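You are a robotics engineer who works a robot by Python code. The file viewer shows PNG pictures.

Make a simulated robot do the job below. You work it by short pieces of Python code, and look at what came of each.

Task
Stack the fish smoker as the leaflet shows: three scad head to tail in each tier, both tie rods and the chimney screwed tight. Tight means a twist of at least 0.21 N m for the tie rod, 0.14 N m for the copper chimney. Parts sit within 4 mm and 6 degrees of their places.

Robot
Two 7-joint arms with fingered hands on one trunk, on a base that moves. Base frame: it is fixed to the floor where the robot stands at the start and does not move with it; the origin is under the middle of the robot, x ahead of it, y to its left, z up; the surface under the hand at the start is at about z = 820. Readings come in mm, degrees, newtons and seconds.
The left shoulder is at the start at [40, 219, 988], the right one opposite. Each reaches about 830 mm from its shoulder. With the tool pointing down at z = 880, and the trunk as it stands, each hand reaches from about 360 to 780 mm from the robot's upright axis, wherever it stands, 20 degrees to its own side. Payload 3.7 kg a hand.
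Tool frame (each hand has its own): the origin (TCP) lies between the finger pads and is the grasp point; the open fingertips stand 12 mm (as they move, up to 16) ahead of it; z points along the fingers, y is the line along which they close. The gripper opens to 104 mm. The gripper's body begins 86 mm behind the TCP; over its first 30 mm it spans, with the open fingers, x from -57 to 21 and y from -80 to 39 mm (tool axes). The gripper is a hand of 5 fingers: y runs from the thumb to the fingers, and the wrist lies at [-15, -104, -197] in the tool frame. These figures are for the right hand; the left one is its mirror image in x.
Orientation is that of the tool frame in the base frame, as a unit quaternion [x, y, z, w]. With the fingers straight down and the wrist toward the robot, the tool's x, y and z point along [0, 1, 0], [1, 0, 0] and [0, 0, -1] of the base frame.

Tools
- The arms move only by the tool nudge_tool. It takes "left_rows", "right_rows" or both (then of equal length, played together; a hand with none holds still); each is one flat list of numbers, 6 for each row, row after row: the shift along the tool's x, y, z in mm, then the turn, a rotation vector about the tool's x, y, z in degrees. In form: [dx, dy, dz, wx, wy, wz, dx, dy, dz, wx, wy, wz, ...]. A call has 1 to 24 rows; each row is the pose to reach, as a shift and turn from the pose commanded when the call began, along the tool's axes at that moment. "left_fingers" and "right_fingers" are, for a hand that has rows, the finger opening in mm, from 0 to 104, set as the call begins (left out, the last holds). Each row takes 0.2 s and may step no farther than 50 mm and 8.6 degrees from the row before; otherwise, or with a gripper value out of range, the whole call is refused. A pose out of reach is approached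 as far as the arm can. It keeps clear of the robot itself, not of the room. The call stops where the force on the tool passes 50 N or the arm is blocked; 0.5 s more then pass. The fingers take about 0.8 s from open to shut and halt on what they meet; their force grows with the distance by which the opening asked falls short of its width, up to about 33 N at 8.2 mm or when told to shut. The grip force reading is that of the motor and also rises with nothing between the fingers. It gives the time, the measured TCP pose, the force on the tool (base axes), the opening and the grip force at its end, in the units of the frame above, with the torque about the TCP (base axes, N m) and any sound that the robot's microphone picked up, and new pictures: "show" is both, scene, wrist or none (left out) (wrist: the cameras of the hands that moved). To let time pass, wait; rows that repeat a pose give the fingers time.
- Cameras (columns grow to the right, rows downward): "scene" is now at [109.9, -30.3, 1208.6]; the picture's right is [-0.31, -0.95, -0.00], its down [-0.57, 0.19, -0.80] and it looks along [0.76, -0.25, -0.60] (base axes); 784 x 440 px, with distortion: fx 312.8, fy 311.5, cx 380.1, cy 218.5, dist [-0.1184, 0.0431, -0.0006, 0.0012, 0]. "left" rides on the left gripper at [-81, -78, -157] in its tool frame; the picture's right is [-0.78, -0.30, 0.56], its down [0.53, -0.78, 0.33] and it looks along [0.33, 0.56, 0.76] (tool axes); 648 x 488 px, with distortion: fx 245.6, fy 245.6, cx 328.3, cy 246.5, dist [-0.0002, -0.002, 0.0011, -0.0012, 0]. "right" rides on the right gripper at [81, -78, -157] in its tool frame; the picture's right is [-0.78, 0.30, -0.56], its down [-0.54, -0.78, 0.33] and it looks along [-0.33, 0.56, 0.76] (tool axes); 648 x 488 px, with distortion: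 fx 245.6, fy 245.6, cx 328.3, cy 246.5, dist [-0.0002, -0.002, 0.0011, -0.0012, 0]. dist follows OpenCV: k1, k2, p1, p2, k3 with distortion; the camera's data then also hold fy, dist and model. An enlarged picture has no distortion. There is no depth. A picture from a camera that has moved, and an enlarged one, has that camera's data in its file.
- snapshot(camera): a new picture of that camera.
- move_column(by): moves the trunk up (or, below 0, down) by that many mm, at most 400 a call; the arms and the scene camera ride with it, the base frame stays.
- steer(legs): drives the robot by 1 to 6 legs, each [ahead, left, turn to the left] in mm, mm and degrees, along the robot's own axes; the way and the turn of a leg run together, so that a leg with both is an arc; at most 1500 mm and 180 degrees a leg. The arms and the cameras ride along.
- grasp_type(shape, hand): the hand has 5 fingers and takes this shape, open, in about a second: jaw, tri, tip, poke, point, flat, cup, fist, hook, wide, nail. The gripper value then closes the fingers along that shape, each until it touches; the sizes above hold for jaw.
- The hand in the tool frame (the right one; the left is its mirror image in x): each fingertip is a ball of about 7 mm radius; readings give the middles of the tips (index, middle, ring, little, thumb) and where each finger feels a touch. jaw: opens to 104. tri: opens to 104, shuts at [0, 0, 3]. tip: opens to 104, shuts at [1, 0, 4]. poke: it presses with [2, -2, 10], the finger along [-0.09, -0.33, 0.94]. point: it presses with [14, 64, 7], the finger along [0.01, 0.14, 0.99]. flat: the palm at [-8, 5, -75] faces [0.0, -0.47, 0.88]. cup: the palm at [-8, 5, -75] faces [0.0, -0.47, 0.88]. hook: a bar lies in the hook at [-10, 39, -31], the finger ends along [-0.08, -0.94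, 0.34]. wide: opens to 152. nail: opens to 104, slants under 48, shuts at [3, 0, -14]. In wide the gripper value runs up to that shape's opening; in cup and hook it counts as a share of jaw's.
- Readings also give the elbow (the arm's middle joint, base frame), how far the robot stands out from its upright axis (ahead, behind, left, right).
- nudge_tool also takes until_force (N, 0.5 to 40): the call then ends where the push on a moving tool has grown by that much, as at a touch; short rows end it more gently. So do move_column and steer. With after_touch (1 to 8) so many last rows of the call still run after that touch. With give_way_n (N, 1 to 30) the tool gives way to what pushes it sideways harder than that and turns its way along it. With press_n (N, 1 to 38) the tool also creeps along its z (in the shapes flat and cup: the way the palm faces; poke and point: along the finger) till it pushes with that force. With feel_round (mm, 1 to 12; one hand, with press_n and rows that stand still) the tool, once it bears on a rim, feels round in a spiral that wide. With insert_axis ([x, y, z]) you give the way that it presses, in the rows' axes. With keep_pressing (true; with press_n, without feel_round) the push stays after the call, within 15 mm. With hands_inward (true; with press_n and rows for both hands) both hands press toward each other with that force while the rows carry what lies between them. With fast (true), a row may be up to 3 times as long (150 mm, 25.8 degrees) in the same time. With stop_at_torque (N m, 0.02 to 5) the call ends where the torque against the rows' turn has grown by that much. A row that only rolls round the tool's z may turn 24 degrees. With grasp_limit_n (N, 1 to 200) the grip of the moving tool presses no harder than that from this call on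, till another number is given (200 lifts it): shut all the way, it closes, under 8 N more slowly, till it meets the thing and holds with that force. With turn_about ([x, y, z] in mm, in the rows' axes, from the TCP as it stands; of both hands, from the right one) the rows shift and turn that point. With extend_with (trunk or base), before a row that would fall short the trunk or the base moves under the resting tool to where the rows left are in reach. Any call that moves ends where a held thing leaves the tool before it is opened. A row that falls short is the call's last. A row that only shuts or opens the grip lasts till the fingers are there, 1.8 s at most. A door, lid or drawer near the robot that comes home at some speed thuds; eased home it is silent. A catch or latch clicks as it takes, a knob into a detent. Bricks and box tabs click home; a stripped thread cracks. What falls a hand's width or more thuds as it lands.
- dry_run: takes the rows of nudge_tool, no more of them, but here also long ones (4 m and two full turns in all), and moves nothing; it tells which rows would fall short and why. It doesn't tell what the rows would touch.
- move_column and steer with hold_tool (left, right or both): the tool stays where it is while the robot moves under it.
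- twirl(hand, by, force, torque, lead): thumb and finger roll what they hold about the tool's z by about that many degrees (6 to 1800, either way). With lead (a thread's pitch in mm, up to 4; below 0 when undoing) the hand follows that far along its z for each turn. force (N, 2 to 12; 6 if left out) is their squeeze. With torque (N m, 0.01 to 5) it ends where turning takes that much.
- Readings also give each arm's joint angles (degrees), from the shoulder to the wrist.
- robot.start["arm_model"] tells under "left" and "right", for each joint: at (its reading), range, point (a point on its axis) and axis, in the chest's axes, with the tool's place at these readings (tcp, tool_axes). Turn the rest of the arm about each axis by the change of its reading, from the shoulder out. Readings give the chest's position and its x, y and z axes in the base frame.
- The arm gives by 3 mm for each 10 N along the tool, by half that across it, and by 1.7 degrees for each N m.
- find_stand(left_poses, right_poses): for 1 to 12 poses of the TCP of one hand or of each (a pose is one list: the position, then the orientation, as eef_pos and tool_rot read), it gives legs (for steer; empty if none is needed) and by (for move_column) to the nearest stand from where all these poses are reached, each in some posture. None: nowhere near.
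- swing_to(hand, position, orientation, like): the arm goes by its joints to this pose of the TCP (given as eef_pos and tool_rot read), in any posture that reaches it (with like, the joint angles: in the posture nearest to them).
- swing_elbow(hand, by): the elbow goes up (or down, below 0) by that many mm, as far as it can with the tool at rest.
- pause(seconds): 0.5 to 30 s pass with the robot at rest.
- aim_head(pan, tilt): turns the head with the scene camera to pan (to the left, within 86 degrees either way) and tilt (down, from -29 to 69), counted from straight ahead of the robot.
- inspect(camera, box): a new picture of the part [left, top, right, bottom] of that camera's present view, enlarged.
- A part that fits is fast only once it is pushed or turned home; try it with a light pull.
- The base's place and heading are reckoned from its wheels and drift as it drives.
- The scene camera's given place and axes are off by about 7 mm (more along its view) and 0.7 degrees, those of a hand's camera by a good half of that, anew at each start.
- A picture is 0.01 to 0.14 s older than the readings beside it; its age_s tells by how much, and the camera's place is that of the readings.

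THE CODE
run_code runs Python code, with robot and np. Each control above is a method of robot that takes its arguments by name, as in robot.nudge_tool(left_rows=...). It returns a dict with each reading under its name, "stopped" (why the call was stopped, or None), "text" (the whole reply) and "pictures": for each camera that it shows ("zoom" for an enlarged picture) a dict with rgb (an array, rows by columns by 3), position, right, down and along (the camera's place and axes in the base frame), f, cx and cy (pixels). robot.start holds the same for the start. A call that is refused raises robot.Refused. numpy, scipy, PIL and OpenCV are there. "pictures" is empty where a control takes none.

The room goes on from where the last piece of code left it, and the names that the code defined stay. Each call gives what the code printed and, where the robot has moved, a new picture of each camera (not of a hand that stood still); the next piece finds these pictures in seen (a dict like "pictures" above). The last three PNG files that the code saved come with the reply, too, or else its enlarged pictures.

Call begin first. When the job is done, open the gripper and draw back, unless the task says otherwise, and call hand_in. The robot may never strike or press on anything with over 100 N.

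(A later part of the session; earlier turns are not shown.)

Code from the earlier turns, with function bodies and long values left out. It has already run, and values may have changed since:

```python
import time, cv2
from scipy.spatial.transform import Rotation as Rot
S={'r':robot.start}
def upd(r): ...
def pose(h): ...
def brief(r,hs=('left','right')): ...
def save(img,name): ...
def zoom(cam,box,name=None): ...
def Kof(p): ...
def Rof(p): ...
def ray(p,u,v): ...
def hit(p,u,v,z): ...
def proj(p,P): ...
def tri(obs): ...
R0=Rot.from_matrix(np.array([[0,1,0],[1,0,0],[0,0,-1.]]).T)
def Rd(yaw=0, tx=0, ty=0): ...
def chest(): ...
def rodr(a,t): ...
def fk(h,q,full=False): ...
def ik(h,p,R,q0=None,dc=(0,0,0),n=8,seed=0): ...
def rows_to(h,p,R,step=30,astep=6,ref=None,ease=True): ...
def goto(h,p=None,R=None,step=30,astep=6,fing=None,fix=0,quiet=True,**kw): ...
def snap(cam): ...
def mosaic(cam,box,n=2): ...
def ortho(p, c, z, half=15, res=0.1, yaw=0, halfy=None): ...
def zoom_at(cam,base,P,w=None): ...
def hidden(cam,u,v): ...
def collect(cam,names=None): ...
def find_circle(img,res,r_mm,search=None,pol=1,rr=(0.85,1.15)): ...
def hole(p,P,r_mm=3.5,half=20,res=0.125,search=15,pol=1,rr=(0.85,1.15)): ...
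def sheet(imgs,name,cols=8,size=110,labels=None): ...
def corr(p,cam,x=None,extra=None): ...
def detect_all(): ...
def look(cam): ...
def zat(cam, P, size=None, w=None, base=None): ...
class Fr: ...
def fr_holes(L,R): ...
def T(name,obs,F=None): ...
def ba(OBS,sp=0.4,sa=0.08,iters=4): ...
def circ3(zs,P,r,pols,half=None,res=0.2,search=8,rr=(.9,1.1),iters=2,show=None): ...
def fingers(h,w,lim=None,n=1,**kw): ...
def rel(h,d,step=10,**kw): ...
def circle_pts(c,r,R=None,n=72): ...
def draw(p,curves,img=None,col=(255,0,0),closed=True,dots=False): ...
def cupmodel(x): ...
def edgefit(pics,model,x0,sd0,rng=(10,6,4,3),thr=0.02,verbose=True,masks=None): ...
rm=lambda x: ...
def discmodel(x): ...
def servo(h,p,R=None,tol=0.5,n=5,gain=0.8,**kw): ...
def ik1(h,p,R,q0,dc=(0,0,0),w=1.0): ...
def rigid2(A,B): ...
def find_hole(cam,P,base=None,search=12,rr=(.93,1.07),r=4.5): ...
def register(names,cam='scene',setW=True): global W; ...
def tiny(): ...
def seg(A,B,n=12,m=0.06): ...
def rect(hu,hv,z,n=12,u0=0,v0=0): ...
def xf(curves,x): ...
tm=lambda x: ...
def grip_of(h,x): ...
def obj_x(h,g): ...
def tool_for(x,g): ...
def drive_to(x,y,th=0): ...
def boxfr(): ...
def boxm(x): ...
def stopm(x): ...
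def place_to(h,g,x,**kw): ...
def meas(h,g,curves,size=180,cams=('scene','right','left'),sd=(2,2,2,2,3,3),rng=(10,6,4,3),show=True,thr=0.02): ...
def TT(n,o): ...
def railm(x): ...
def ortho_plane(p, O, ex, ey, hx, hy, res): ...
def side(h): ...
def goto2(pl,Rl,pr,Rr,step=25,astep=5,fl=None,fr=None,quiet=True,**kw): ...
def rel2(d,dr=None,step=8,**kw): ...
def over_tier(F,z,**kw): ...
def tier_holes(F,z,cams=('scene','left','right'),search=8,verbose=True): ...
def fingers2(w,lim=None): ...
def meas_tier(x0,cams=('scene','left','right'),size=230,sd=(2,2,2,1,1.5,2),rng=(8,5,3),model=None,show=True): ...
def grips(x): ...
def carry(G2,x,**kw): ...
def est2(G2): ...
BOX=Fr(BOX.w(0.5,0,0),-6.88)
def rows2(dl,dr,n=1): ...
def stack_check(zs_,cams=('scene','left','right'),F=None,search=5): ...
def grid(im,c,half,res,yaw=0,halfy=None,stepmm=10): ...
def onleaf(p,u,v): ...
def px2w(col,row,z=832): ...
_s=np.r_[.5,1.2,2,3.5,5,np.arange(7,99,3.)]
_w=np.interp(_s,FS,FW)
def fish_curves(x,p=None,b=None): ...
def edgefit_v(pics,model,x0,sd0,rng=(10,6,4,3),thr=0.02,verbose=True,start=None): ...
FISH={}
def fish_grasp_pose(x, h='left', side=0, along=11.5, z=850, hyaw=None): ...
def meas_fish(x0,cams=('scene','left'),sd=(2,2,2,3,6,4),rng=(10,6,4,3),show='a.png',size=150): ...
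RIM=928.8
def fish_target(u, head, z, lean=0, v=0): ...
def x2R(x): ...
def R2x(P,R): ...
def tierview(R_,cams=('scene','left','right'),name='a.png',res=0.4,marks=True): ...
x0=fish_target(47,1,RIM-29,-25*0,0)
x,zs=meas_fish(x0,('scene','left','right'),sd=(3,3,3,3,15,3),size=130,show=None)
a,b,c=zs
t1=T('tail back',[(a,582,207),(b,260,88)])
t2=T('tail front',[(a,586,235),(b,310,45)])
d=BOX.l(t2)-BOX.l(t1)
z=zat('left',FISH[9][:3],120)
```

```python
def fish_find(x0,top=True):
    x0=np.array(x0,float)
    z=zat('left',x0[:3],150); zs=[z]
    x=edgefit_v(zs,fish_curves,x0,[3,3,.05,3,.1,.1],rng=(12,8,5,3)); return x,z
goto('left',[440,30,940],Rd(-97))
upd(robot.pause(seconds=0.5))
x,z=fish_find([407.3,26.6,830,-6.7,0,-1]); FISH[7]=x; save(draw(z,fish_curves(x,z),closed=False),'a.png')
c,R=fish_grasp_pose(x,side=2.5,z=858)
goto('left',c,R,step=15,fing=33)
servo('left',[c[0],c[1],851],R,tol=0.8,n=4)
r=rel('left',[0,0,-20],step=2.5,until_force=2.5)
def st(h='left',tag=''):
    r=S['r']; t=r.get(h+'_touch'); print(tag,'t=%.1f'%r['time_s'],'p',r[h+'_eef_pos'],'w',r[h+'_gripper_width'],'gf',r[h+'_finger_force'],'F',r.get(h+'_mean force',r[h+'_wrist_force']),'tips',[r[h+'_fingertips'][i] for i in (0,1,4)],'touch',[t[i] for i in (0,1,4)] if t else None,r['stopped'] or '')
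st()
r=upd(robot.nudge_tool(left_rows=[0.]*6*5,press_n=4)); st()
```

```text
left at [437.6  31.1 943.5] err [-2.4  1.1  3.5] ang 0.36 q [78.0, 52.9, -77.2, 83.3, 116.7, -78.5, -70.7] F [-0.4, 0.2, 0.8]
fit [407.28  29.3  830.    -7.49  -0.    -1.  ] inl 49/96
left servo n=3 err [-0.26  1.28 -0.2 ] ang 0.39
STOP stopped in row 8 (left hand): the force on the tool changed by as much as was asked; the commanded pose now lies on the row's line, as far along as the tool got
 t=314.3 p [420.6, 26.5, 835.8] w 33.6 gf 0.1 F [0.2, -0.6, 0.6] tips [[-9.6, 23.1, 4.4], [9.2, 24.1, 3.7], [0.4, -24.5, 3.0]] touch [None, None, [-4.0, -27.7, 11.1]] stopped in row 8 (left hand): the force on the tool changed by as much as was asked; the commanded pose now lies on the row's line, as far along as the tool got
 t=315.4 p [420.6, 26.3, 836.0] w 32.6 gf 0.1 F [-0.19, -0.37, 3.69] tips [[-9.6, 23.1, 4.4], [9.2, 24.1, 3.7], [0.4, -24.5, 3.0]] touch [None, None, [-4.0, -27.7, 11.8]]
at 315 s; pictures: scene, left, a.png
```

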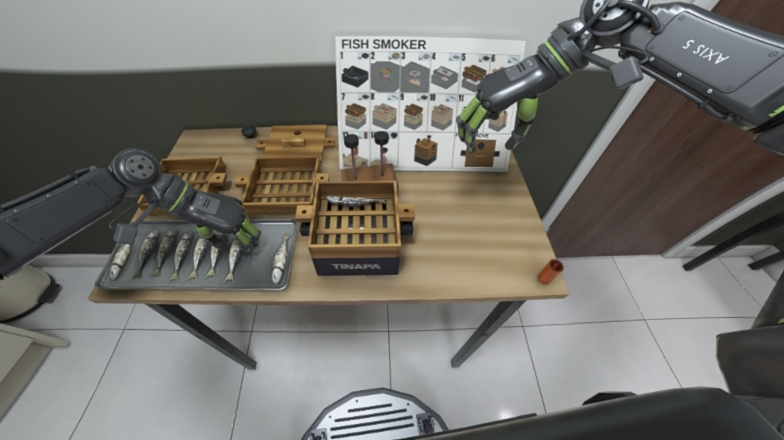

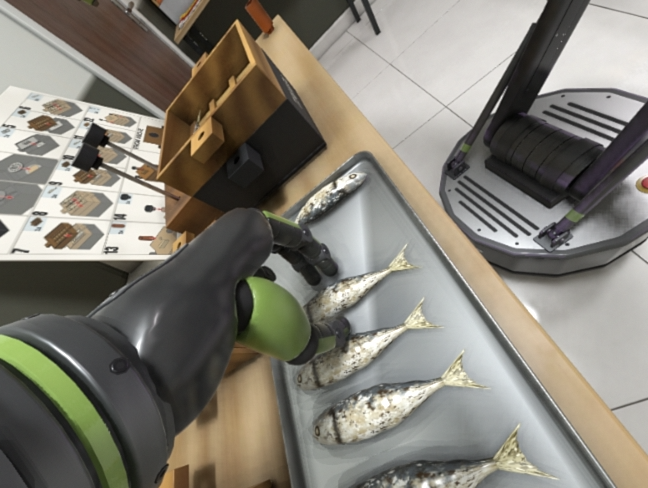

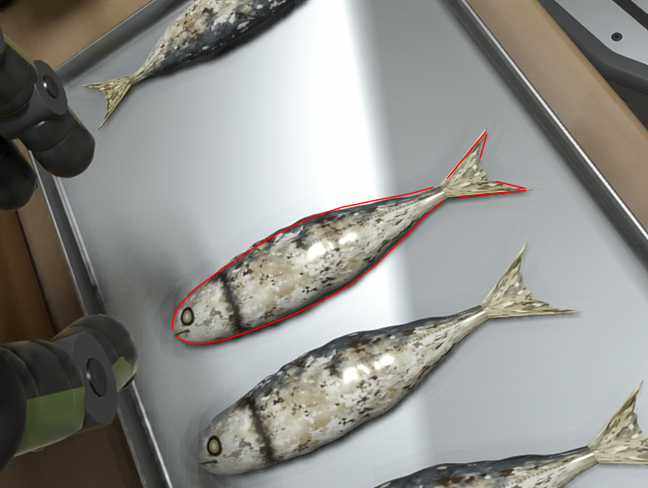

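```python
rel('left',[0,0,0.8]); st()
upd(robot.nudge_tool(left_rows=[0.]*6,left_fingers=0,grasp_limit_n=3)); st('left','closed')
rel('left',[0,0,5],step=2.5); st('left','lifted')
ims=[]
p,R=pose('left'); bb=look('left')
for k in range(5):
    ims.append(cv2.resize(zat('left',p+[-20,0,-5],110,base=bb)['rgb'],(324,244),interpolation=cv2.INTER_AREA))
    upd(robot.pause(seconds=2.5)); st()
ims.append(cv2.resize(zat('left',p+[-20,0,-5],110,base=bb)['rgb'],(324,244),interpolation=cv2.INTER_AREA))
save(np.vstack([np.hstack(ims[:3]),np.hstack(ims[3:])]),'a.png')
```

```text
t=315.7 p [420.6, 26.2, 836.1] w 32.6 gf 0.0 F [-1.1, -0.8, 2.5] tips [[-9.6, 23.1, 4.4], [9.2, 24.1, 3.7], [0.4, -24.5, 3.0]] touch [None, None, [-4.4, -27.8, 12.2]] 
closed t=316.8 p [419.1, 25.5, 835.9] w 17.7 gf 3.0 F [-0.33, 0.58, 3.09] tips [[-9.0, 15.0, 3.6], [9.6, 15.3, 4.1], [0.6, -19.8, 3.0]] touch [[-8.1, 10.1, 5.9], [7.9, 9.1, 6.4], [-1.4, -16.6, 7.0]] 
lifted t=317.7 p [420.0, 25.5, 839.7] w 17.8 gf 3.1 F [-0.2, 0.5, -0.9] tips [[-8.8, 14.9, 4.8], [7.9, 16.1, 3.9], [0.4, -18.8, 2.7]] touch [[-7.8, 9.9, 6.8], [8.9, 9.8, 5.6], [0.7, -13.3, 5.3]] 
 t=320.2 p [420.1, 25.5, 839.7] w 16.5 gf 3.1 F [0.07, -0.08, -0.25] tips [[-8.8, 14.9, 4.8], [9.3, 14.7, 3.7], [0.1, -19.6, 3.1]] touch [[-8.3, 9.6, 5.9], [8.0, 10.1, 4.7], [-0.1, -13.8, 5.7]] 
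 t=322.7 p [420.1, 25.4, 839.7] w 16.5 gf 2.7 F [-0.07, 0.05, -0.27] tips [[-8.8, 14.9, 4.8], [9.3, 14.7, 3.7], [0.1, -19.6, 3.1]] touch [[-7.6, 9.9, 5.9], [7.8, 9.4, 4.5], [0.2, -14.0, 5.4]] 
 t=325.2 p [420.1, 25.4, 839.7] w 16.5 gf 3.4 F [0.03, 0.05, -0.25] tips [[-8.8, 14.9, 4.8], [9.3, 14.7, 3.7], [0.1, -19.6, 3.1]] touch [[-8.5, 9.8, 6.1], [7.8, 9.7, 5.5], [0.3, -13.2, 4.4]] 
 t=327.7 p [420.1, 25.4, 839.7] w 16.5 gf 3.1 F [-0.03, -0.11, -0.11] tips [[-8.8, 14.9, 4.8], [9.3, 14.7, 3.7], [0.1, -19.6, 3.1]] touch [[-8.3, 10.0, 5.6], [8.1, 10.0, 5.0], [0.6, -14.2, 5.1]] 
 t=330.2 p [420.1, 25.4, 839.7] w 16.5 gf 2.7 F [0.0, -0.02, -0.17] tips [[-8.8, 14.9, 4.8], [9.3, 14.7, 3.7], [0.1, -19.6, 3.1]] touch [[-7.9, 9.9, 6.5], [7.0, 10.0, 4.3], [0.0, -14.0, 4.8]]
at 330 s; pictures: scene, left, a.png
```

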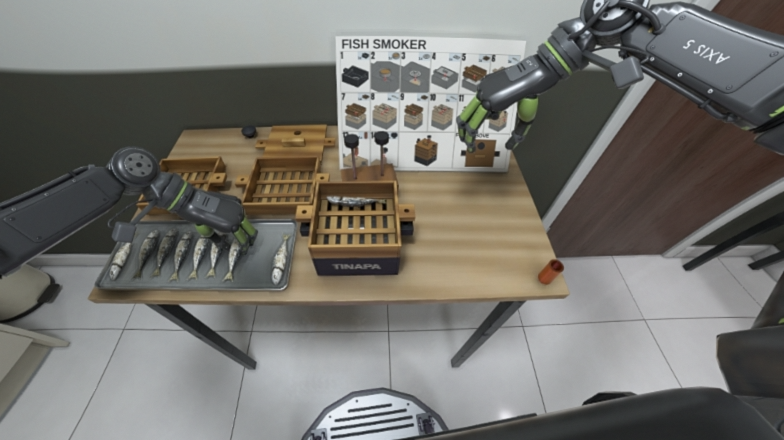

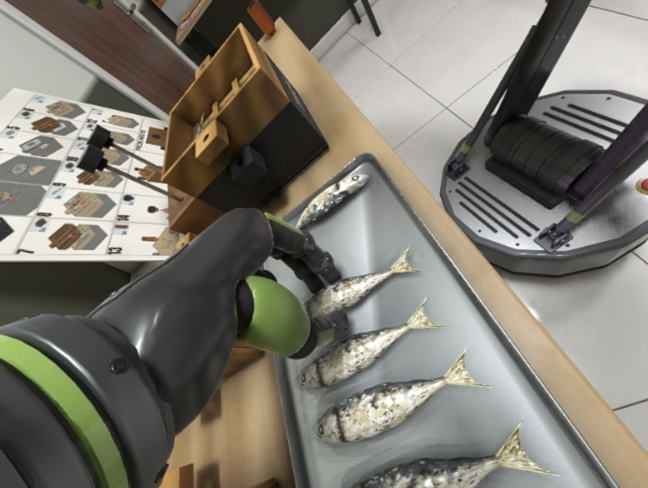

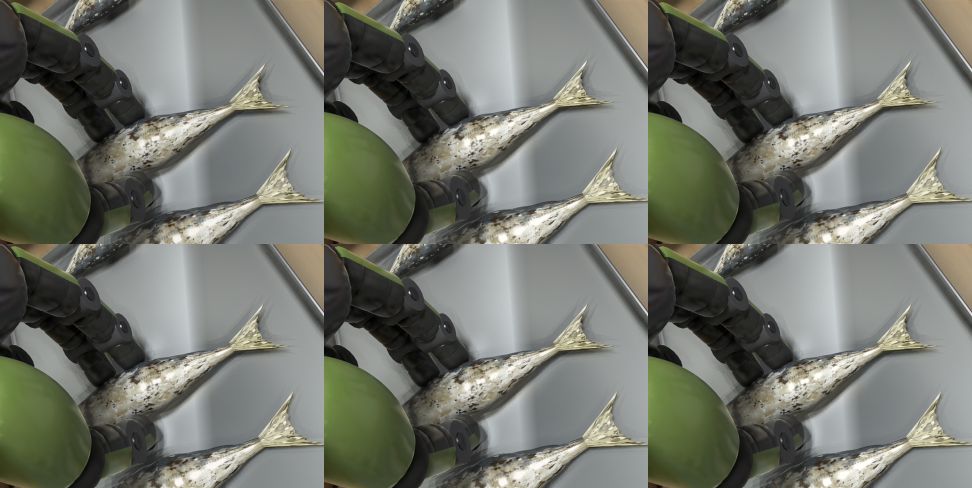

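```python
def inhand_pic(h='left'):
    b=look(h); p,R=pose(h); z=zoom(h,[300,225,444,333]) if h=='left' else zoom(h,[212,225,356,333]); return cv2.resize(z['rgb'],(432,325),interpolation=cv2.INTER_AREA)
ims=[inhand_pic()]
p0,R0_=pose('left')
goto('left',p0+[0,-20,10],R0_,step=5); st()
for k in range(3):
    goto('left',p0+[0,-25,14],R0_*Rot.from_rotvec([15,0,0],degrees=True),step=8,astep=4); st()
    goto('left',p0+[0,-15,14],R0_*Rot.from_rotvec([-15,0,0],degrees=True),step=8,astep=4); st()
    if S['r']['stopped']: break
    if k==0: ims.append(inhand_pic())
goto('left',p0+[0,-20,8],R0_,step=5); st()
ims.append(inhand_pic()); save(np.hstack(ims),'a.png')
```

```text
t=331.8 p [420.0, 7.4, 849.2] w 16.5 gf 3.2 F [0.1, -0.6, -0.9] tips [[-8.8, 14.9, 4.8], [9.3, 14.7, 3.7], [0.1, -19.6, 3.1]] touch [[-8.1, 10.3, 5.5], [8.2, 9.7, 5.4], [-0.1, -13.5, 5.3]] 
 t=333.3 p [421.2, -0.7, 854.3] w 16.5 gf 2.3 F [-0.2, 0.3, 0.4] tips [[-8.8, 14.9, 4.8], [9.3, 14.7, 3.7], [0.1, -19.6, 3.1]] touch [[-7.4, 10.2, 5.5], [7.8, 10.2, 4.9], [-0.3, -13.5, 5.5]] 
 t=335.7 p [419.2, 9.5, 854.5] w 16.5 gf 3.3 F [0.3, -0.7, -0.2] tips [[-8.8, 14.9, 4.8], [9.3, 14.7, 3.7], [0.1, -19.6, 3.1]] touch [[-7.3, 9.6, 6.0], [6.9, 10.5, 5.2], [0.7, -14.4, 4.5]] 
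 t=338.1 p [419.1, 0.7, 853.1] w 16.5 gf 3.0 F [0.0, -0.3, 0.1] tips [[-8.8, 14.9, 4.8], [9.3, 14.7, 3.7], [0.1, -19.6, 3.1]] touch [[-7.9, 9.5, 6.4], [7.9, 10.5, 5.5], [-0.1, -12.8, 5.5]] 
 t=340.4 p [420.9, 11.8, 853.3] w 16.5 gf 3.3 F [0.5, -0.4, -0.2] tips [[-8.8, 14.9, 4.8], [9.3, 14.7, 3.7], [0.1, -19.6, 3.1]] touch [[-8.6, 10.2, 6.2], [7.7, 9.3, 5.3], [0.3, -12.8, 5.3]] 
 t=342.8 p [419.2, -0.1, 853.8] w 16.5 gf 2.6 F [0.1, 0.0, -0.4] tips [[-8.8, 14.9, 4.8], [9.3, 14.7, 3.7], [0.1, -19.6, 3.1]] touch [[-8.2, 9.7, 6.2], [7.6, 9.8, 4.6], [0.3, -13.5, 4.5]] 
 t=345.1 p [420.1, 9.6, 854.2] w 16.5 gf 3.3 F [0.6, 1.1, -1.0] tips [[-8.8, 14.9, 4.8], [9.3, 14.7, 3.7], [0.1, -19.6, 3.1]] touch [[-7.6, 9.9, 5.5], [7.5, 10.0, 4.8], [0.3, -13.2, 6.2]] 
 t=346.4 p [420.1, 6.5, 846.6] w 16.5 gf 2.9 F [0.2, -1.1, -0.1] tips [[-8.8, 14.9, 4.8], [9.3, 14.7, 3.7], [0.1, -19.6, 3.1]] touch [[-9.3, 9.0, 5.4], [8.3, 10.1, 5.4], [-0.5, -12.9, 5.8]]
at 346 s; pictures: scene, left, a.png
```

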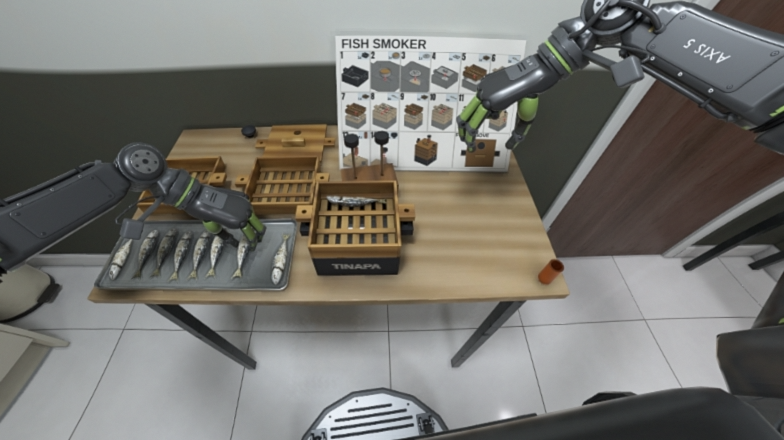

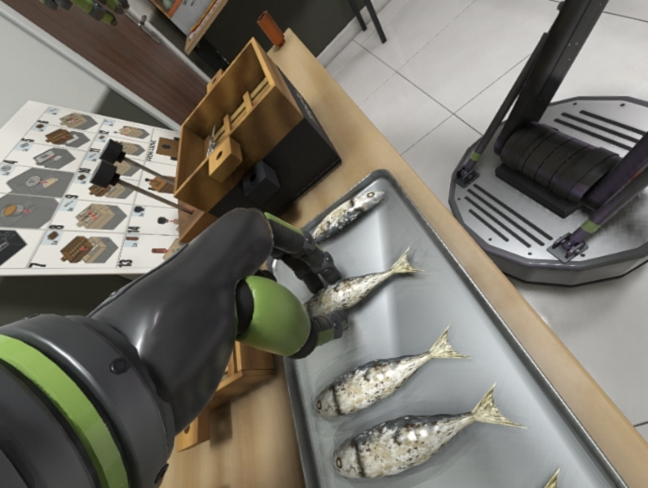

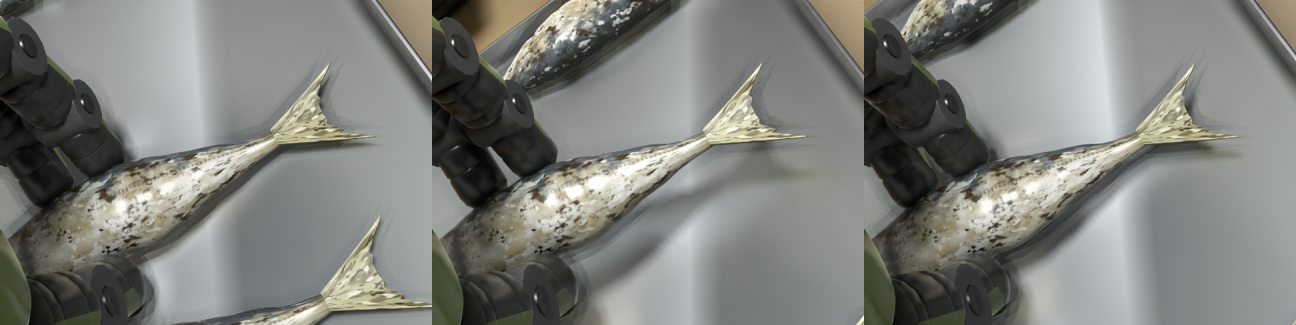

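```python
p,R=pose('left'); x0=R2x(p+R.apply([-11.5,-2,6]),R*R0.inv()*Rot.from_euler('z',90,degrees=True)); print(x0)
x,zs=meas_fish(x0,sd=(2,2,.7,3,2,1.5),show=None); G=grip_of('left',x); print(G[0])
xg=x.copy(); xg[4]=0; xg[5]=-1; G=grip_of('left',xg)
goto('left',[p[0],p[1],RIM+35],None,step=15)
place_to('left',G,fish_target(-25,1,RIM+25,0),step=20,astep=5); st()
place_to('left',G,fish_target(-39,1,RIM+0,20),step=8,astep=4); st()
x,zs=meas_fish(obj_x('left',G),('scene','left','right'),sd=(2,2,1.5,2,2,2)); print(BOX.l(x[:3]),x[3]-BOX.yaw); print(grip_of('left',x)[0])
```

```text
[408.98   9.95 840.53  -7.57  -0.44  -0.26]
fit [410.16   9.71 840.06  -8.72  -1.05  -2.54] inl 71/192
[-10.3   -1.93   6.48]
STOP stopped in row 16 (left hand): the held thing left the tool; the commanded pose is now the measured one
 t=352.2 p [397.1, -138.4, 961.7] w 5.3 gf 0.1 F [-0.2, 0.4, 0.6] tips [[-7.7, 6.8, 3.6], [9.5, 9.5, 4.7], [0.6, -10.3, 2.7]] touch None stopped in row 16 (left hand): the held thing left the tool; the commanded pose is now the measured one
 t=355.2 p [376.6, -204.8, 934.0] w 0.0 gf 3.3 F [0.1, 0.3, -0.2] tips [[-8.4, 2.3, 3.7], [9.3, 4.0, 4.8], [-0.5, -5.5, 3.9]] touch None 
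fit [ 371.68 -214.57  927.44   83.15   19.9    -1.01] inl 81/288
[-37.06   0.66 927.44] 90.0315367677475
[-10.16  -1.51   7.55]
at 355 s; pictures: scene, left, a.png
```

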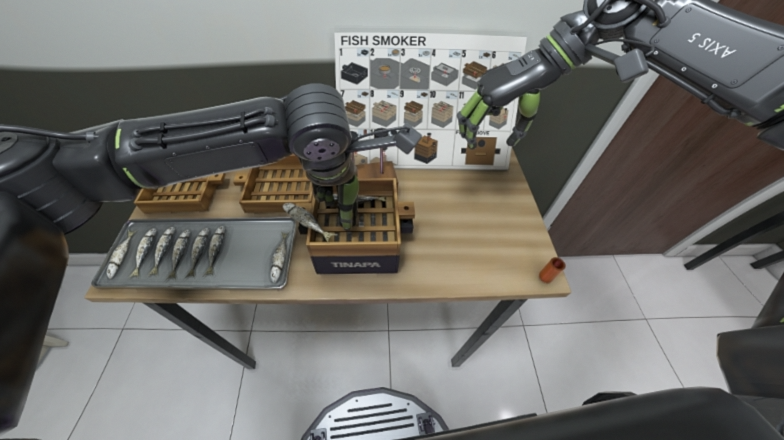

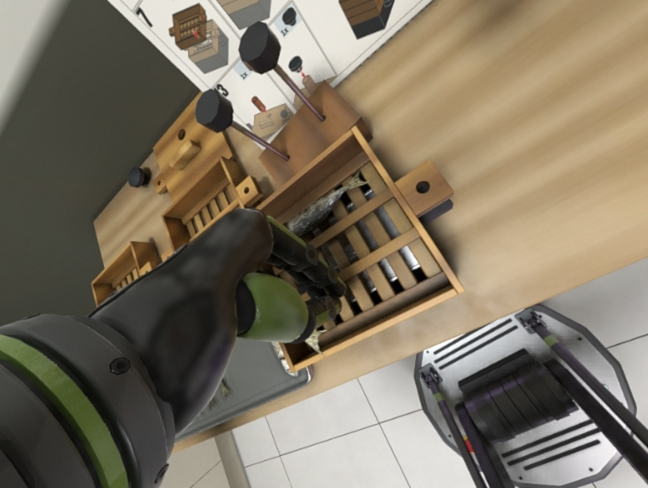

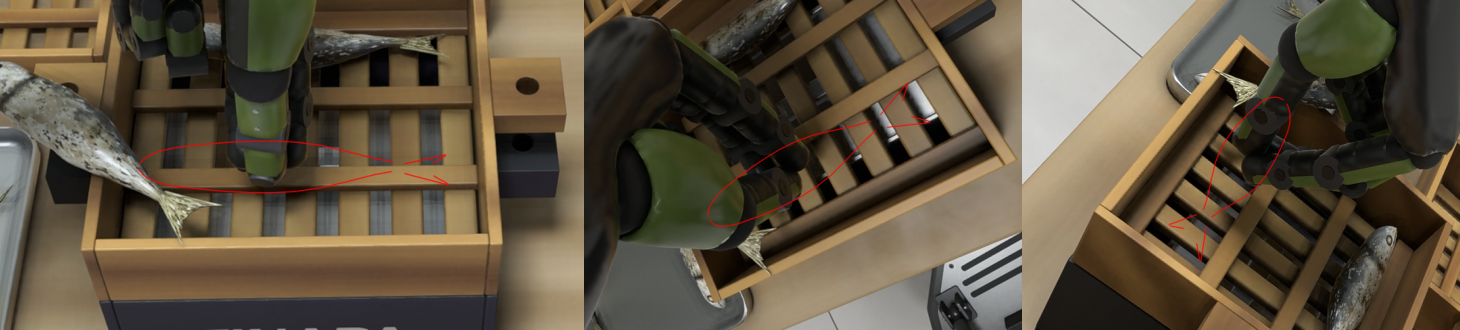

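```python
class Slip(Exception): pass
def upd(r):
    if 'left_eef_pos' in r: S['r']=r
    if r.get('stopped') and 'left the tool' in r['stopped']: raise Slip(r['stopped'])
    for l in r['text'].split('\n'):
        if any(w in l.lower() for w in ('sound','thud','click','crack','heard')): print('SOUND:',l)
    return r
rel('left',[0,0,60],step=10)
goto('left',[430,-120,1020],Rd(-30),fing=40)
goto('left',[480,-110,1030],Rd(-75))
upd(robot.pause(seconds=0.5))
P=BOX.w(-15,80,935)
zs=[zat(c,P,140) for c in ('scene','left','right')]
for z,n in zip(zs,'abc'): save(z['rgb'],n+'.png')
```

```text
left at [ 373.7 -204.8  994.9] err [-2.9  0.   0.9] ang 0.20 q [91.4, 19.0, -82.2, 104.7, 76.2, -94.2, 78.7] F [0.1, 0.2, 1.4]
left at [ 433.9 -118.  1019.7] err [ 3.9  2.  -0.3] ang 0.49 q [90.0, 42.5, -79.7, 115.0, 68.5, -71.8, 44.7] F [0.0, 0.3, -0.4]
at 363 s; pictures: scene, left, a.png, b.png, c.png
```

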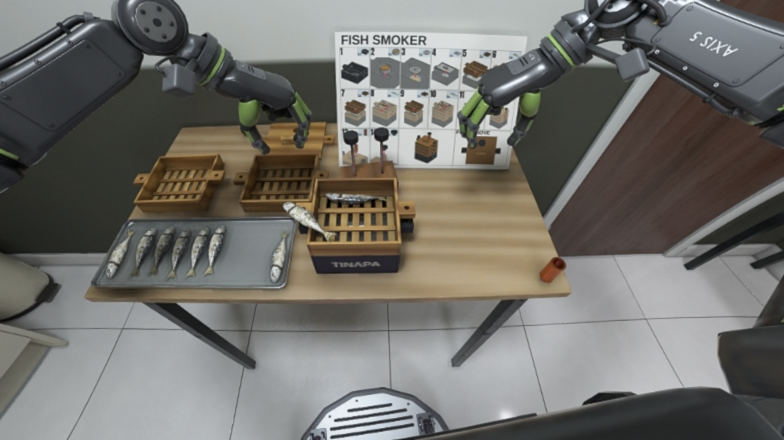

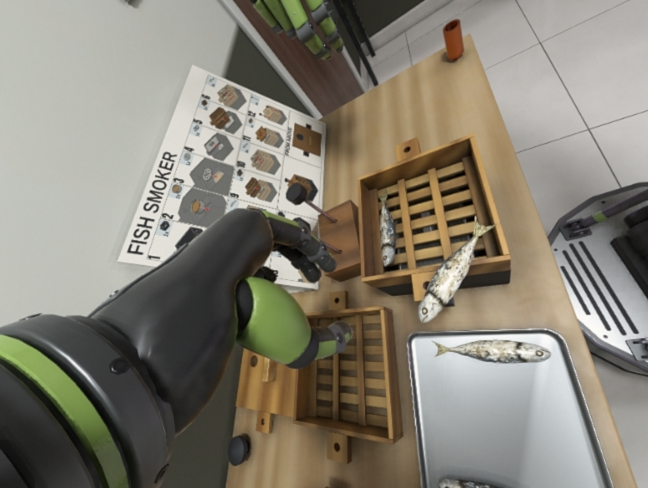

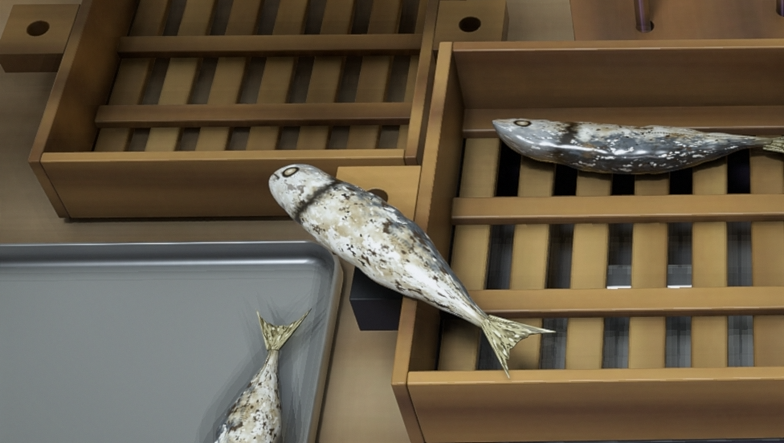

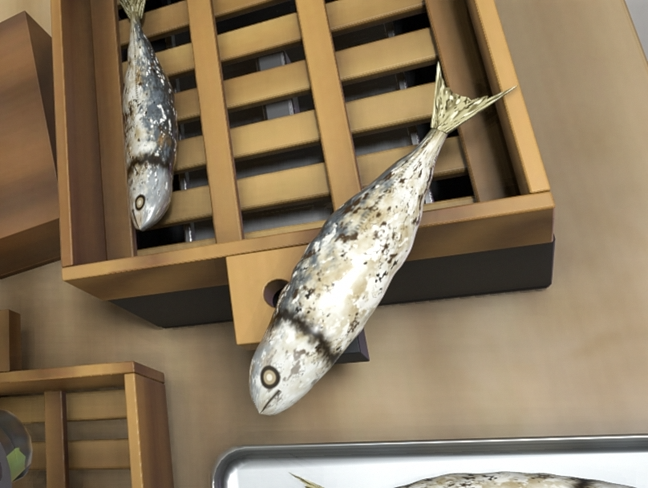

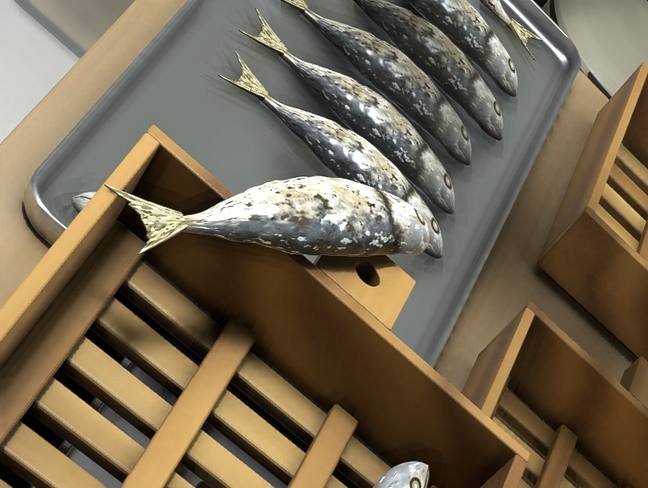

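```python
a,b,c=zs
tA=T('tail front',[(a,509,378),(b,516,86),(c,105,184)]); tB=T('tail back',[(a,556,332),(b,438,61),(c,140,254)]); e=T('eye',[(a,290,171),(b,270,377),(c,436,226)]); n=T('nose',[(a,270,180),(b,259,413),(c,441,256)])
HS=np.array([0.3,3.5,8,15,25,35,45,55,65,75,85,95,100])
SH=dict(top=np.array([4,8,11,13,15,16,16.5,16,15,12.5,9,6,5.]),eq=np.array([3,4,5,6,7,7.5,7.5,7.5,7,6,4.5,3,2.5]),bot=np.array([2,1,0,0,0,0,0,0,0,0,0,0,0.]),tz=2.5)
def fish_curves(x,p=None,SHp=None):
    # origin: middle of the length, on the underside plane
    Sh=SHp or SH; R=x2R(x); c=np.array(x[:3]); out=[]
    d=R.inv().apply(np.array(p['position'])-c) if p is not None else np.array([0,0,1.])
    top,eq,bot=[np.interp(_s,HS,Sh[k]) for k in ('top','eq','bot')]
    n=np.array([d[2],-d[1]]); n/=np.linalg.norm(n)
    for sg in (1,-1):
        ny,nz=sg*n; bb=(top-eq) if nz>0 else (eq-bot); den=np.sqrt((_w*ny)**2+(bb*nz)**2)
        out.append(np.stack([59.7-_s,_w**2*ny/den,eq+bb**2*nz/den],1))
        out.append(seg((-41,sg*2.8,Sh['tz']),(-59.7,sg*10.8,Sh['tz']),8))
    out+= [seg((-59.7,sg*10.8,Sh['tz']),(-52,sg*3,Sh['tz']),4,.15) for sg in (1,-1)]
    return [R.apply(C)+c for C in out]
tm_=(tA+tB)/2; c0=(tm_+n)/2; x0=[c0[0],c0[1],RIM,np.degrees(np.arctan2(*(n-tm_)[[1,0]])),0,0]
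def shp(x): return dict(top=SH['top']*x[6],eq=SH['eq']*x[7],bot=SH['bot'],tz=x[8])
x=edgefit_v(zs,lambda x,p:fish_curves(x[:6],p,shp(x)),x0+[1,1,2.5],[2,2,.7,2,3,2,.2,.3,1],rng=(10,6,4,3))
print(BOX.l(x[:3]))
for z,n_ in zip(zs,'abc'): save(draw(z,fish_curves(x[:6],z,shp(x)),closed=False,dots=True)[120:420,60:600],n_+'.png')
```

```text
tail front [-73.    40.28 929.93] [0.5, 0.19, 0.47]
tail back [-55.56  26.65 929.96] [0.73, 0.36, 0.92]
eye [  7.32 119.08 938.8 ] [2.11, 2.57, 4.45]
nose [ 15.   128.83 925.96] [3.09, 3.25, 5.31]
fit [ 391.82 -136.09  928.15   44.62    1.31   -0.97    0.93    0.87    2.58] inl 185/288
[-26.47  80.98 928.15]
at 363 s; pictures: a.png, b.png, c.png
```

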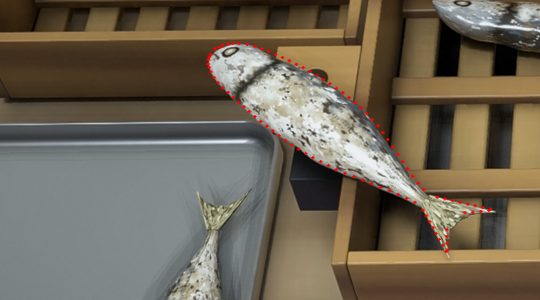

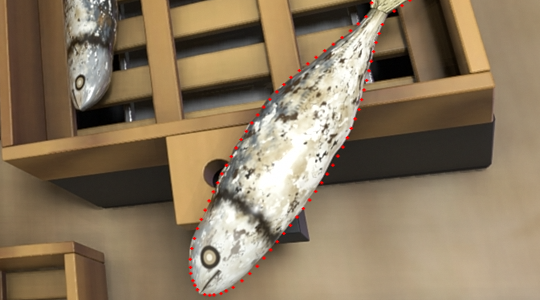

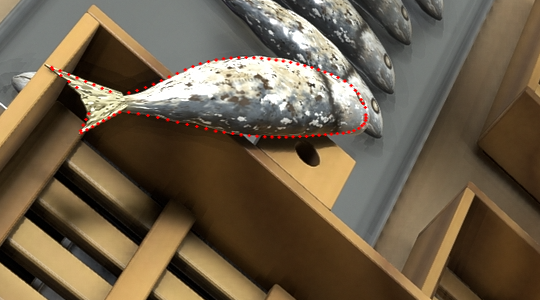

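```python
SH['top']=SH['top']*0.93; SH['eq']=SH['eq']*0.85; SH['tz']=2.3
LUGFISH=x[:6].copy()
TRAYZ=824.6
def fish_find(x0,cams=('left',),sd=(3,3,.05,3,.1,.1),rng=(12,8,5,3),show='a.png'):
    return meas_fish(np.array(x0,float),cams,sd=sd,rng=rng,show=show)[0]
def pick_fish(x,h='left',side=2.5,lim=3,op=33,along=11.5,hyaw=None,floor=None):
    fl=x[2] if floor is None else floor
    c,R=fish_grasp_pose(x,h,side=side,z=fl+34,along=along,hyaw=hyaw)
    goto(h,c,R,step=15,fing=op)
    servo(h,[c[0],c[1],fl+27],R,tol=0.8,n=4)
    r=rel(h,[0,0,-21],step=2.5,until_force=2.5); st(h,'down')
    upd(robot.nudge_tool(**{h+'_rows':[0.]*6*4},press_n=2.5)); st(h,'press')
    upd(robot.nudge_tool(**{h+'_rows':[0.]*6,h+'_fingers':0},grasp_limit_n=lim)); st(h,'closed')
goto('left',[450,60,960],Rd(-97)); upd(robot.pause(seconds=0.5))
x=fish_find([420.3,66.5,TRAYZ,-4.6,0,0],('left','scene')); FISH[6]=x
pick_fish(x)
rel('left',[0,0,5],step=2.5); st()
p,R=pose('left'); ims=[inhand_pic()]
G=grip_of('left',[x[0],x[1],x[2]+4,x[3],0,0])
place_to('left',G,[405,20,TRAYZ+4,-7,0,0],step=5); st()
try:
    for yaw in (13,33,53,73,83):
        place_to('left',G,[405,20,TRAYZ+4,yaw,0,0],step=5,astep=3); st('left',str(yaw))
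        if yaw in (53,83): ims.append(inhand_pic())
except Slip as e: print('SLIP',e); st()
save(np.hstack(ims),'b.png')
```

```text
fit [419.28  69.79 824.6   -3.68   0.    -0.01] inl 94/192
left at [430.4  64.6 861.1] err [-0.19 -1.95  2.5 ] ang 0.25 q [62.8, 54.8, -68.7, 80.4, 111.1, -75.3, -76.7] F [-0.7, 0.0, 0.1]
left servo n=1 err [-0.19 -0.15  0.5 ] ang 0.16
STOP stopped in row 10 (left hand): the force on the tool changed by as much as was asked; the commanded pose now lies on the row's line, as far along as the tool got
down t=372.0 p [429.9, 67.9, 835.3] w 33.7 gf 0.0 F [0.1, -0.5, 0.6] tips [[-9.2, 22.7, 4.0], [9.3, 24.4, 4.0], [-0.2, -24.5, 2.3]] touch [[-12.7, 23.5, 12.0], None, None] stopped in row 10 (left hand): the force on the tool changed by as much as was asked; the commanded pose now lies on the row's line, as far along as the tool got
press t=373.0 p [429.9, 67.9, 835.1] w 34.2 gf 0.0 F [-0.26, -0.27, 2.38] tips [[-9.2, 22.7, 4.0], [9.3, 24.4, 4.0], [-0.2, -24.5, 2.3]] touch [[-12.5, 24.2, 12.0], [12.9, 21.8, 12.5], [-4.2, -28.1, 11.2]] 
closed t=373.7 p [430.0, 67.9, 835.4] w 21.5 gf 0.1 F [0.06, 0.27, 3.02] tips [[-9.2, 15.5, 3.5], [9.0, 16.7, 3.7], [-0.5, -20.2, 2.9]] touch [None, [10.1, 11.6, 9.2], [-2.9, -21.2, 10.5]] 
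 t=374.6 p [430.8, 68.1, 839.1] w 17.2 gf 2.7 F [-0.6, 1.0, -1.1] tips [[-9.0, 13.9, 4.3], [7.7, 14.7, 4.0], [-0.5, -20.2, 2.9]] touch [[-7.9, 9.2, 5.6], [7.8, 10.9, 6.2], [-0.7, -14.1, 5.4]] 
 t=377.5 p [416.5, 17.1, 839.2] w 17.2 gf 2.7 F [0.0, -0.2, -0.2] tips [[-9.0, 13.9, 4.3], [7.7, 14.7, 4.0], [-0.5, -20.2, 2.9]] touch [[-7.7, 8.4, 5.8], [7.7, 10.3, 5.3], [0.2, -13.5, 5.4]] 
13 t=379.6 p [415.5, 21.4, 839.1] w 18.0 gf 2.8 F [0.2, -0.4, 0.1] tips [[-9.0, 13.9, 4.3], [8.8, 14.6, 4.4], [-1.1, -19.3, 3.1]] touch [[-7.9, 8.8, 5.7], [8.8, 9.5, 5.0], [0.1, -14.4, 5.4]] 
33 t=381.8 p [415.6, 27.4, 840.4] w 17.7 gf 2.4 F [-0.7, 0.3, 0.6] tips [[-9.0, 13.9, 4.3], [8.8, 14.6, 4.4], [-0.1, -20.6, 2.9]] touch [[-8.4, 9.4, 6.6], [8.2, 9.5, 5.4], [0.8, -14.3, 5.0]] 
53 t=383.9 p [411.5, 27.8, 837.9] w 18.9 gf 3.0 F [0.0, -0.8, -0.6] tips [[-9.0, 13.9, 4.3], [9.5, 14.3, 3.7], [-0.1, -20.6, 2.9]] touch [[-8.7, 7.8, 4.8], [8.9, 8.5, 5.1], [0.1, -13.8, 4.9]] 
73 t=386.2 p [409.8, 30.9, 838.4] w 18.0 gf 3.7 F [0.0, 1.1, -1.1] tips [[-9.0, 13.9, 4.3], [9.0, 15.0, 3.8], [0.5, -19.9, 2.9]] touch [[-8.5, 8.2, 4.8], [9.5, 9.3, 6.0], [1.2, -14.1, 5.4]] 
83 t=387.6 p [407.3, 30.8, 839.3] w 19.1 gf 3.3 F [-0.2, -0.4, -1.2] tips [[-9.0, 13.9, 4.3], [8.6, 14.5, 2.9], [-0.6, -19.4, 3.7]] touch [[-8.6, 7.5, 5.2], [8.4, 8.3, 4.4], [0.1, -14.7, 5.5]]
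at 388 s; pictures: scene, left, a.png, b.png
```

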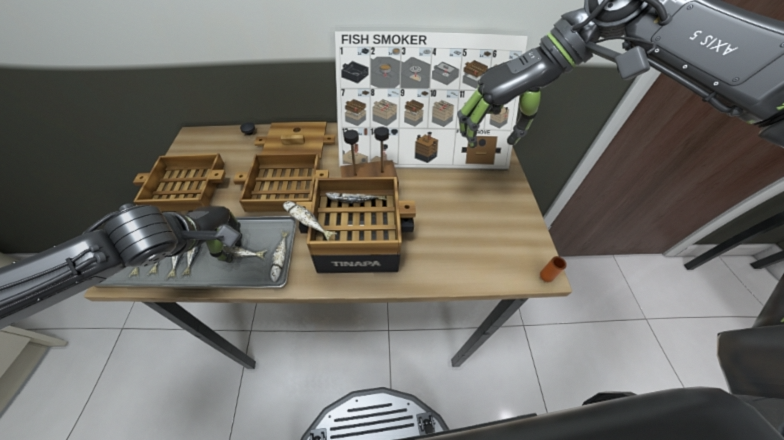

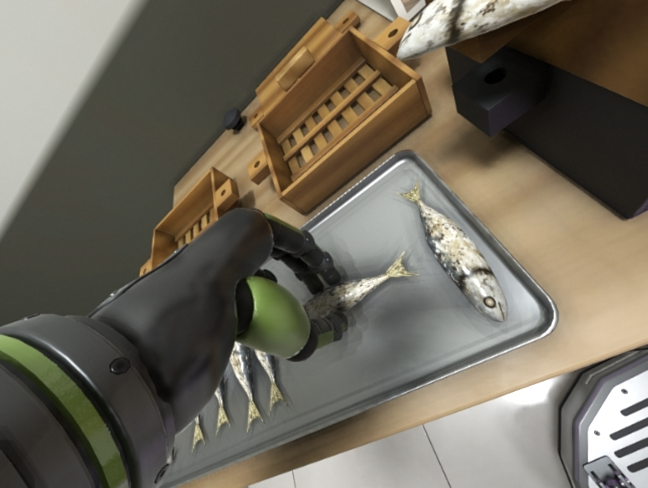

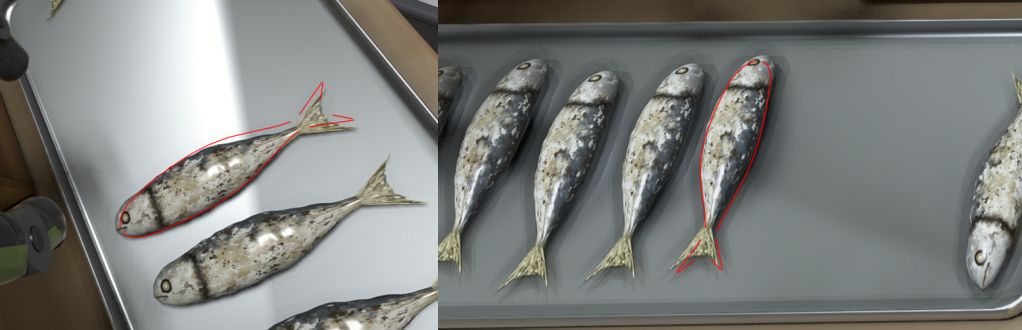

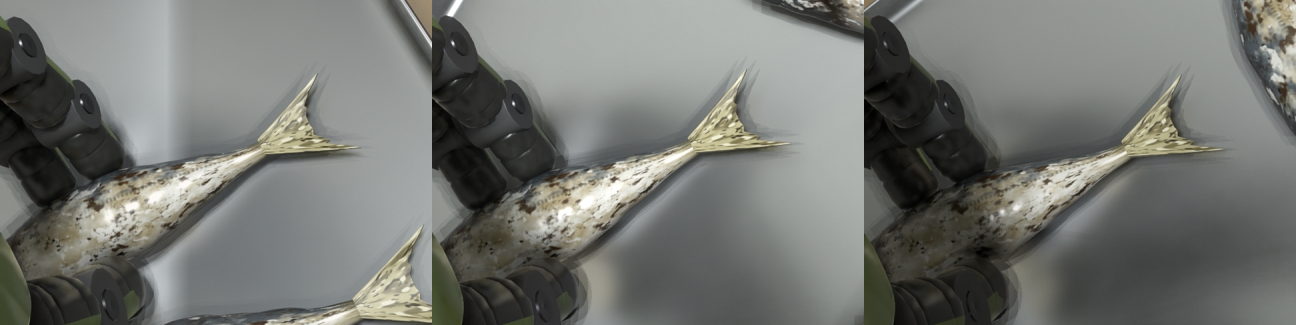

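```python
ims=[inhand_pic()]
try:
    for yaw,ast in ((-7,5),(83,5),(-7,8),(83,8)):
        place_to('left',G,[405,20,TRAYZ+5,yaw,0,0],step=20,astep=ast); st('left',str(yaw))
        if yaw==83: ims.append(inhand_pic())
except Slip as e: print('SLIP',e); st(); ims.append(inhand_pic())
save(np.hstack(ims),'b.png')
```

```text
-7 t=392.0 p [417.8, 16.8, 840.4] w 19.2 gf 2.7 F [-0.4, -0.6, 0.8] tips [[-9.0, 13.9, 4.3], [9.0, 13.5, 2.8], [-0.6, -19.4, 3.7]] touch [[-8.1, 9.1, 5.2], [9.1, 9.1, 5.2], [0.3, -13.5, 5.1]] 
left at [404.6  32.1 841.4] err [-2.75  0.69  1.3 ] ang 0.16 q [55.3, 63.9, -75.0, 121.4, 37.4, -61.4, 59.5] F [1.6, 0.0, 2.4]
83 t=396.3 p [404.6, 32.1, 841.4] w 16.8 gf 3.2 F [1.6, 0.0, 2.4] tips [[-9.2, 11.0, 3.0], [8.6, 13.2, 4.8], [-0.3, -16.4, 3.3]] touch [[-7.4, 8.2, 7.9], [7.7, 9.1, 7.4], [0.4, -11.9, 6.6]] 
left at [420.7  17.1 841.4] err [ 4.29 -0.55  1.3 ] ang 0.59 q [64.1, 51.7, -74.5, 84.2, 110.8, -70.1, -74.7] F [-1.1, -0.2, 3.6]
-7 t=399.4 p [420.7, 17.1, 841.4] w 15.2 gf 3.4 F [-1.1, -0.2, 3.6] tips [[-8.3, 12.5, 4.1], [9.1, 11.7, 2.6], [-0.3, -16.4, 3.3]] touch [[-11.4, 11.9, 11.4], None, [2.1, -12.4, 6.8]] 
83 t=402.4 p [405.7, 30.9, 840.2] w 16.7 gf 2.5 F [1.2, 0.1, 4.9] tips [[-8.3, 11.5, 3.1], [8.4, 12.9, 3.1], [1.4, -17.3, 1.9]] touch [None, [9.2, 8.2, 4.7], [2.5, -13.9, 7.8]]
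at 402 s; pictures: scene, b.png
```

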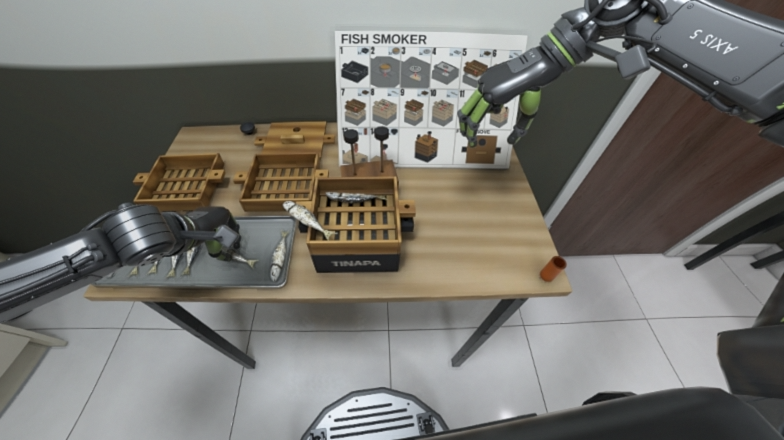

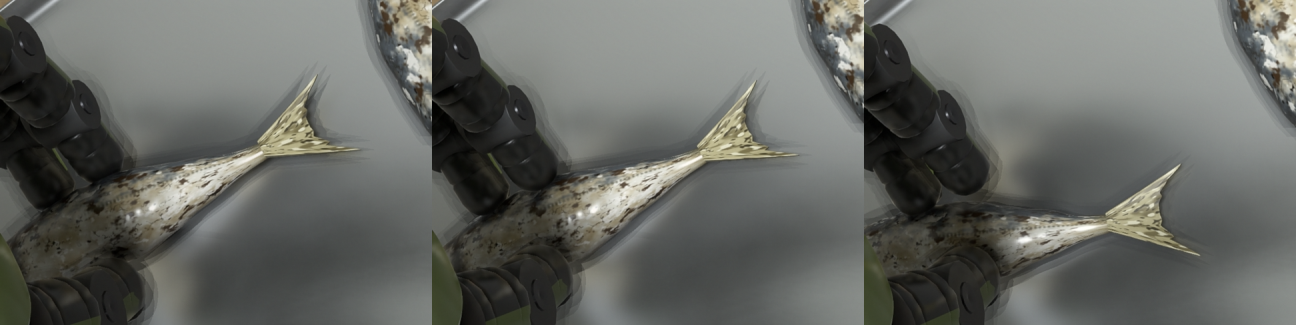

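```python
upd(robot.nudge_tool(left_rows=[0.]*6,left_fingers=36))
rel('left',[0,0,40],step=8)
goto('left',[440,40,930],Rd(-40))
upd(robot.grasp_type(shape='nail',hand='left'))
for w in (48,40,34): fingers('left',w)
save(zat('left',[405,10,830],200)['rgb'],'a.png')
save(zat('scene',[405,10,830],160)['rgb'],'b.png')
```

```text
left w 51.4 gf 0.0 F [-1.5, -0.3, -0.4] p [441.8, 39.3, 930.1] tips [[-1.3, 30.2, -12.9], [8.9, -4.0, -49.4], [24.6, -6.9, -57.0], [36.7, -7.7, -63.4], [-0.8, -32.4, -12.8]] [] None
left w 40.1 gf 0.1 F [0.9, -1.0, 0.1] p [441.8, 39.3, 930.1] tips [[-1.3, 26.5, -14.2], [8.4, -4.9, -50.5], [24.5, -6.6, -58.1], [36.4, -7.4, -63.6], [0.0, -27.6, -14.4]] [] None
left w 34.0 gf 0.0 F [-0.2, -0.1, 0.8] p [441.8, 39.3, 930.1] tips [[-1.7, 23.0, -13.9], [9.5, -3.3, -47.8], [24.7, -7.1, -56.9], [36.7, -7.7, -63.6], [-1.6, -24.7, -15.2]] [] None
at 413 s; pictures: scene, left, a.png, b.png
```

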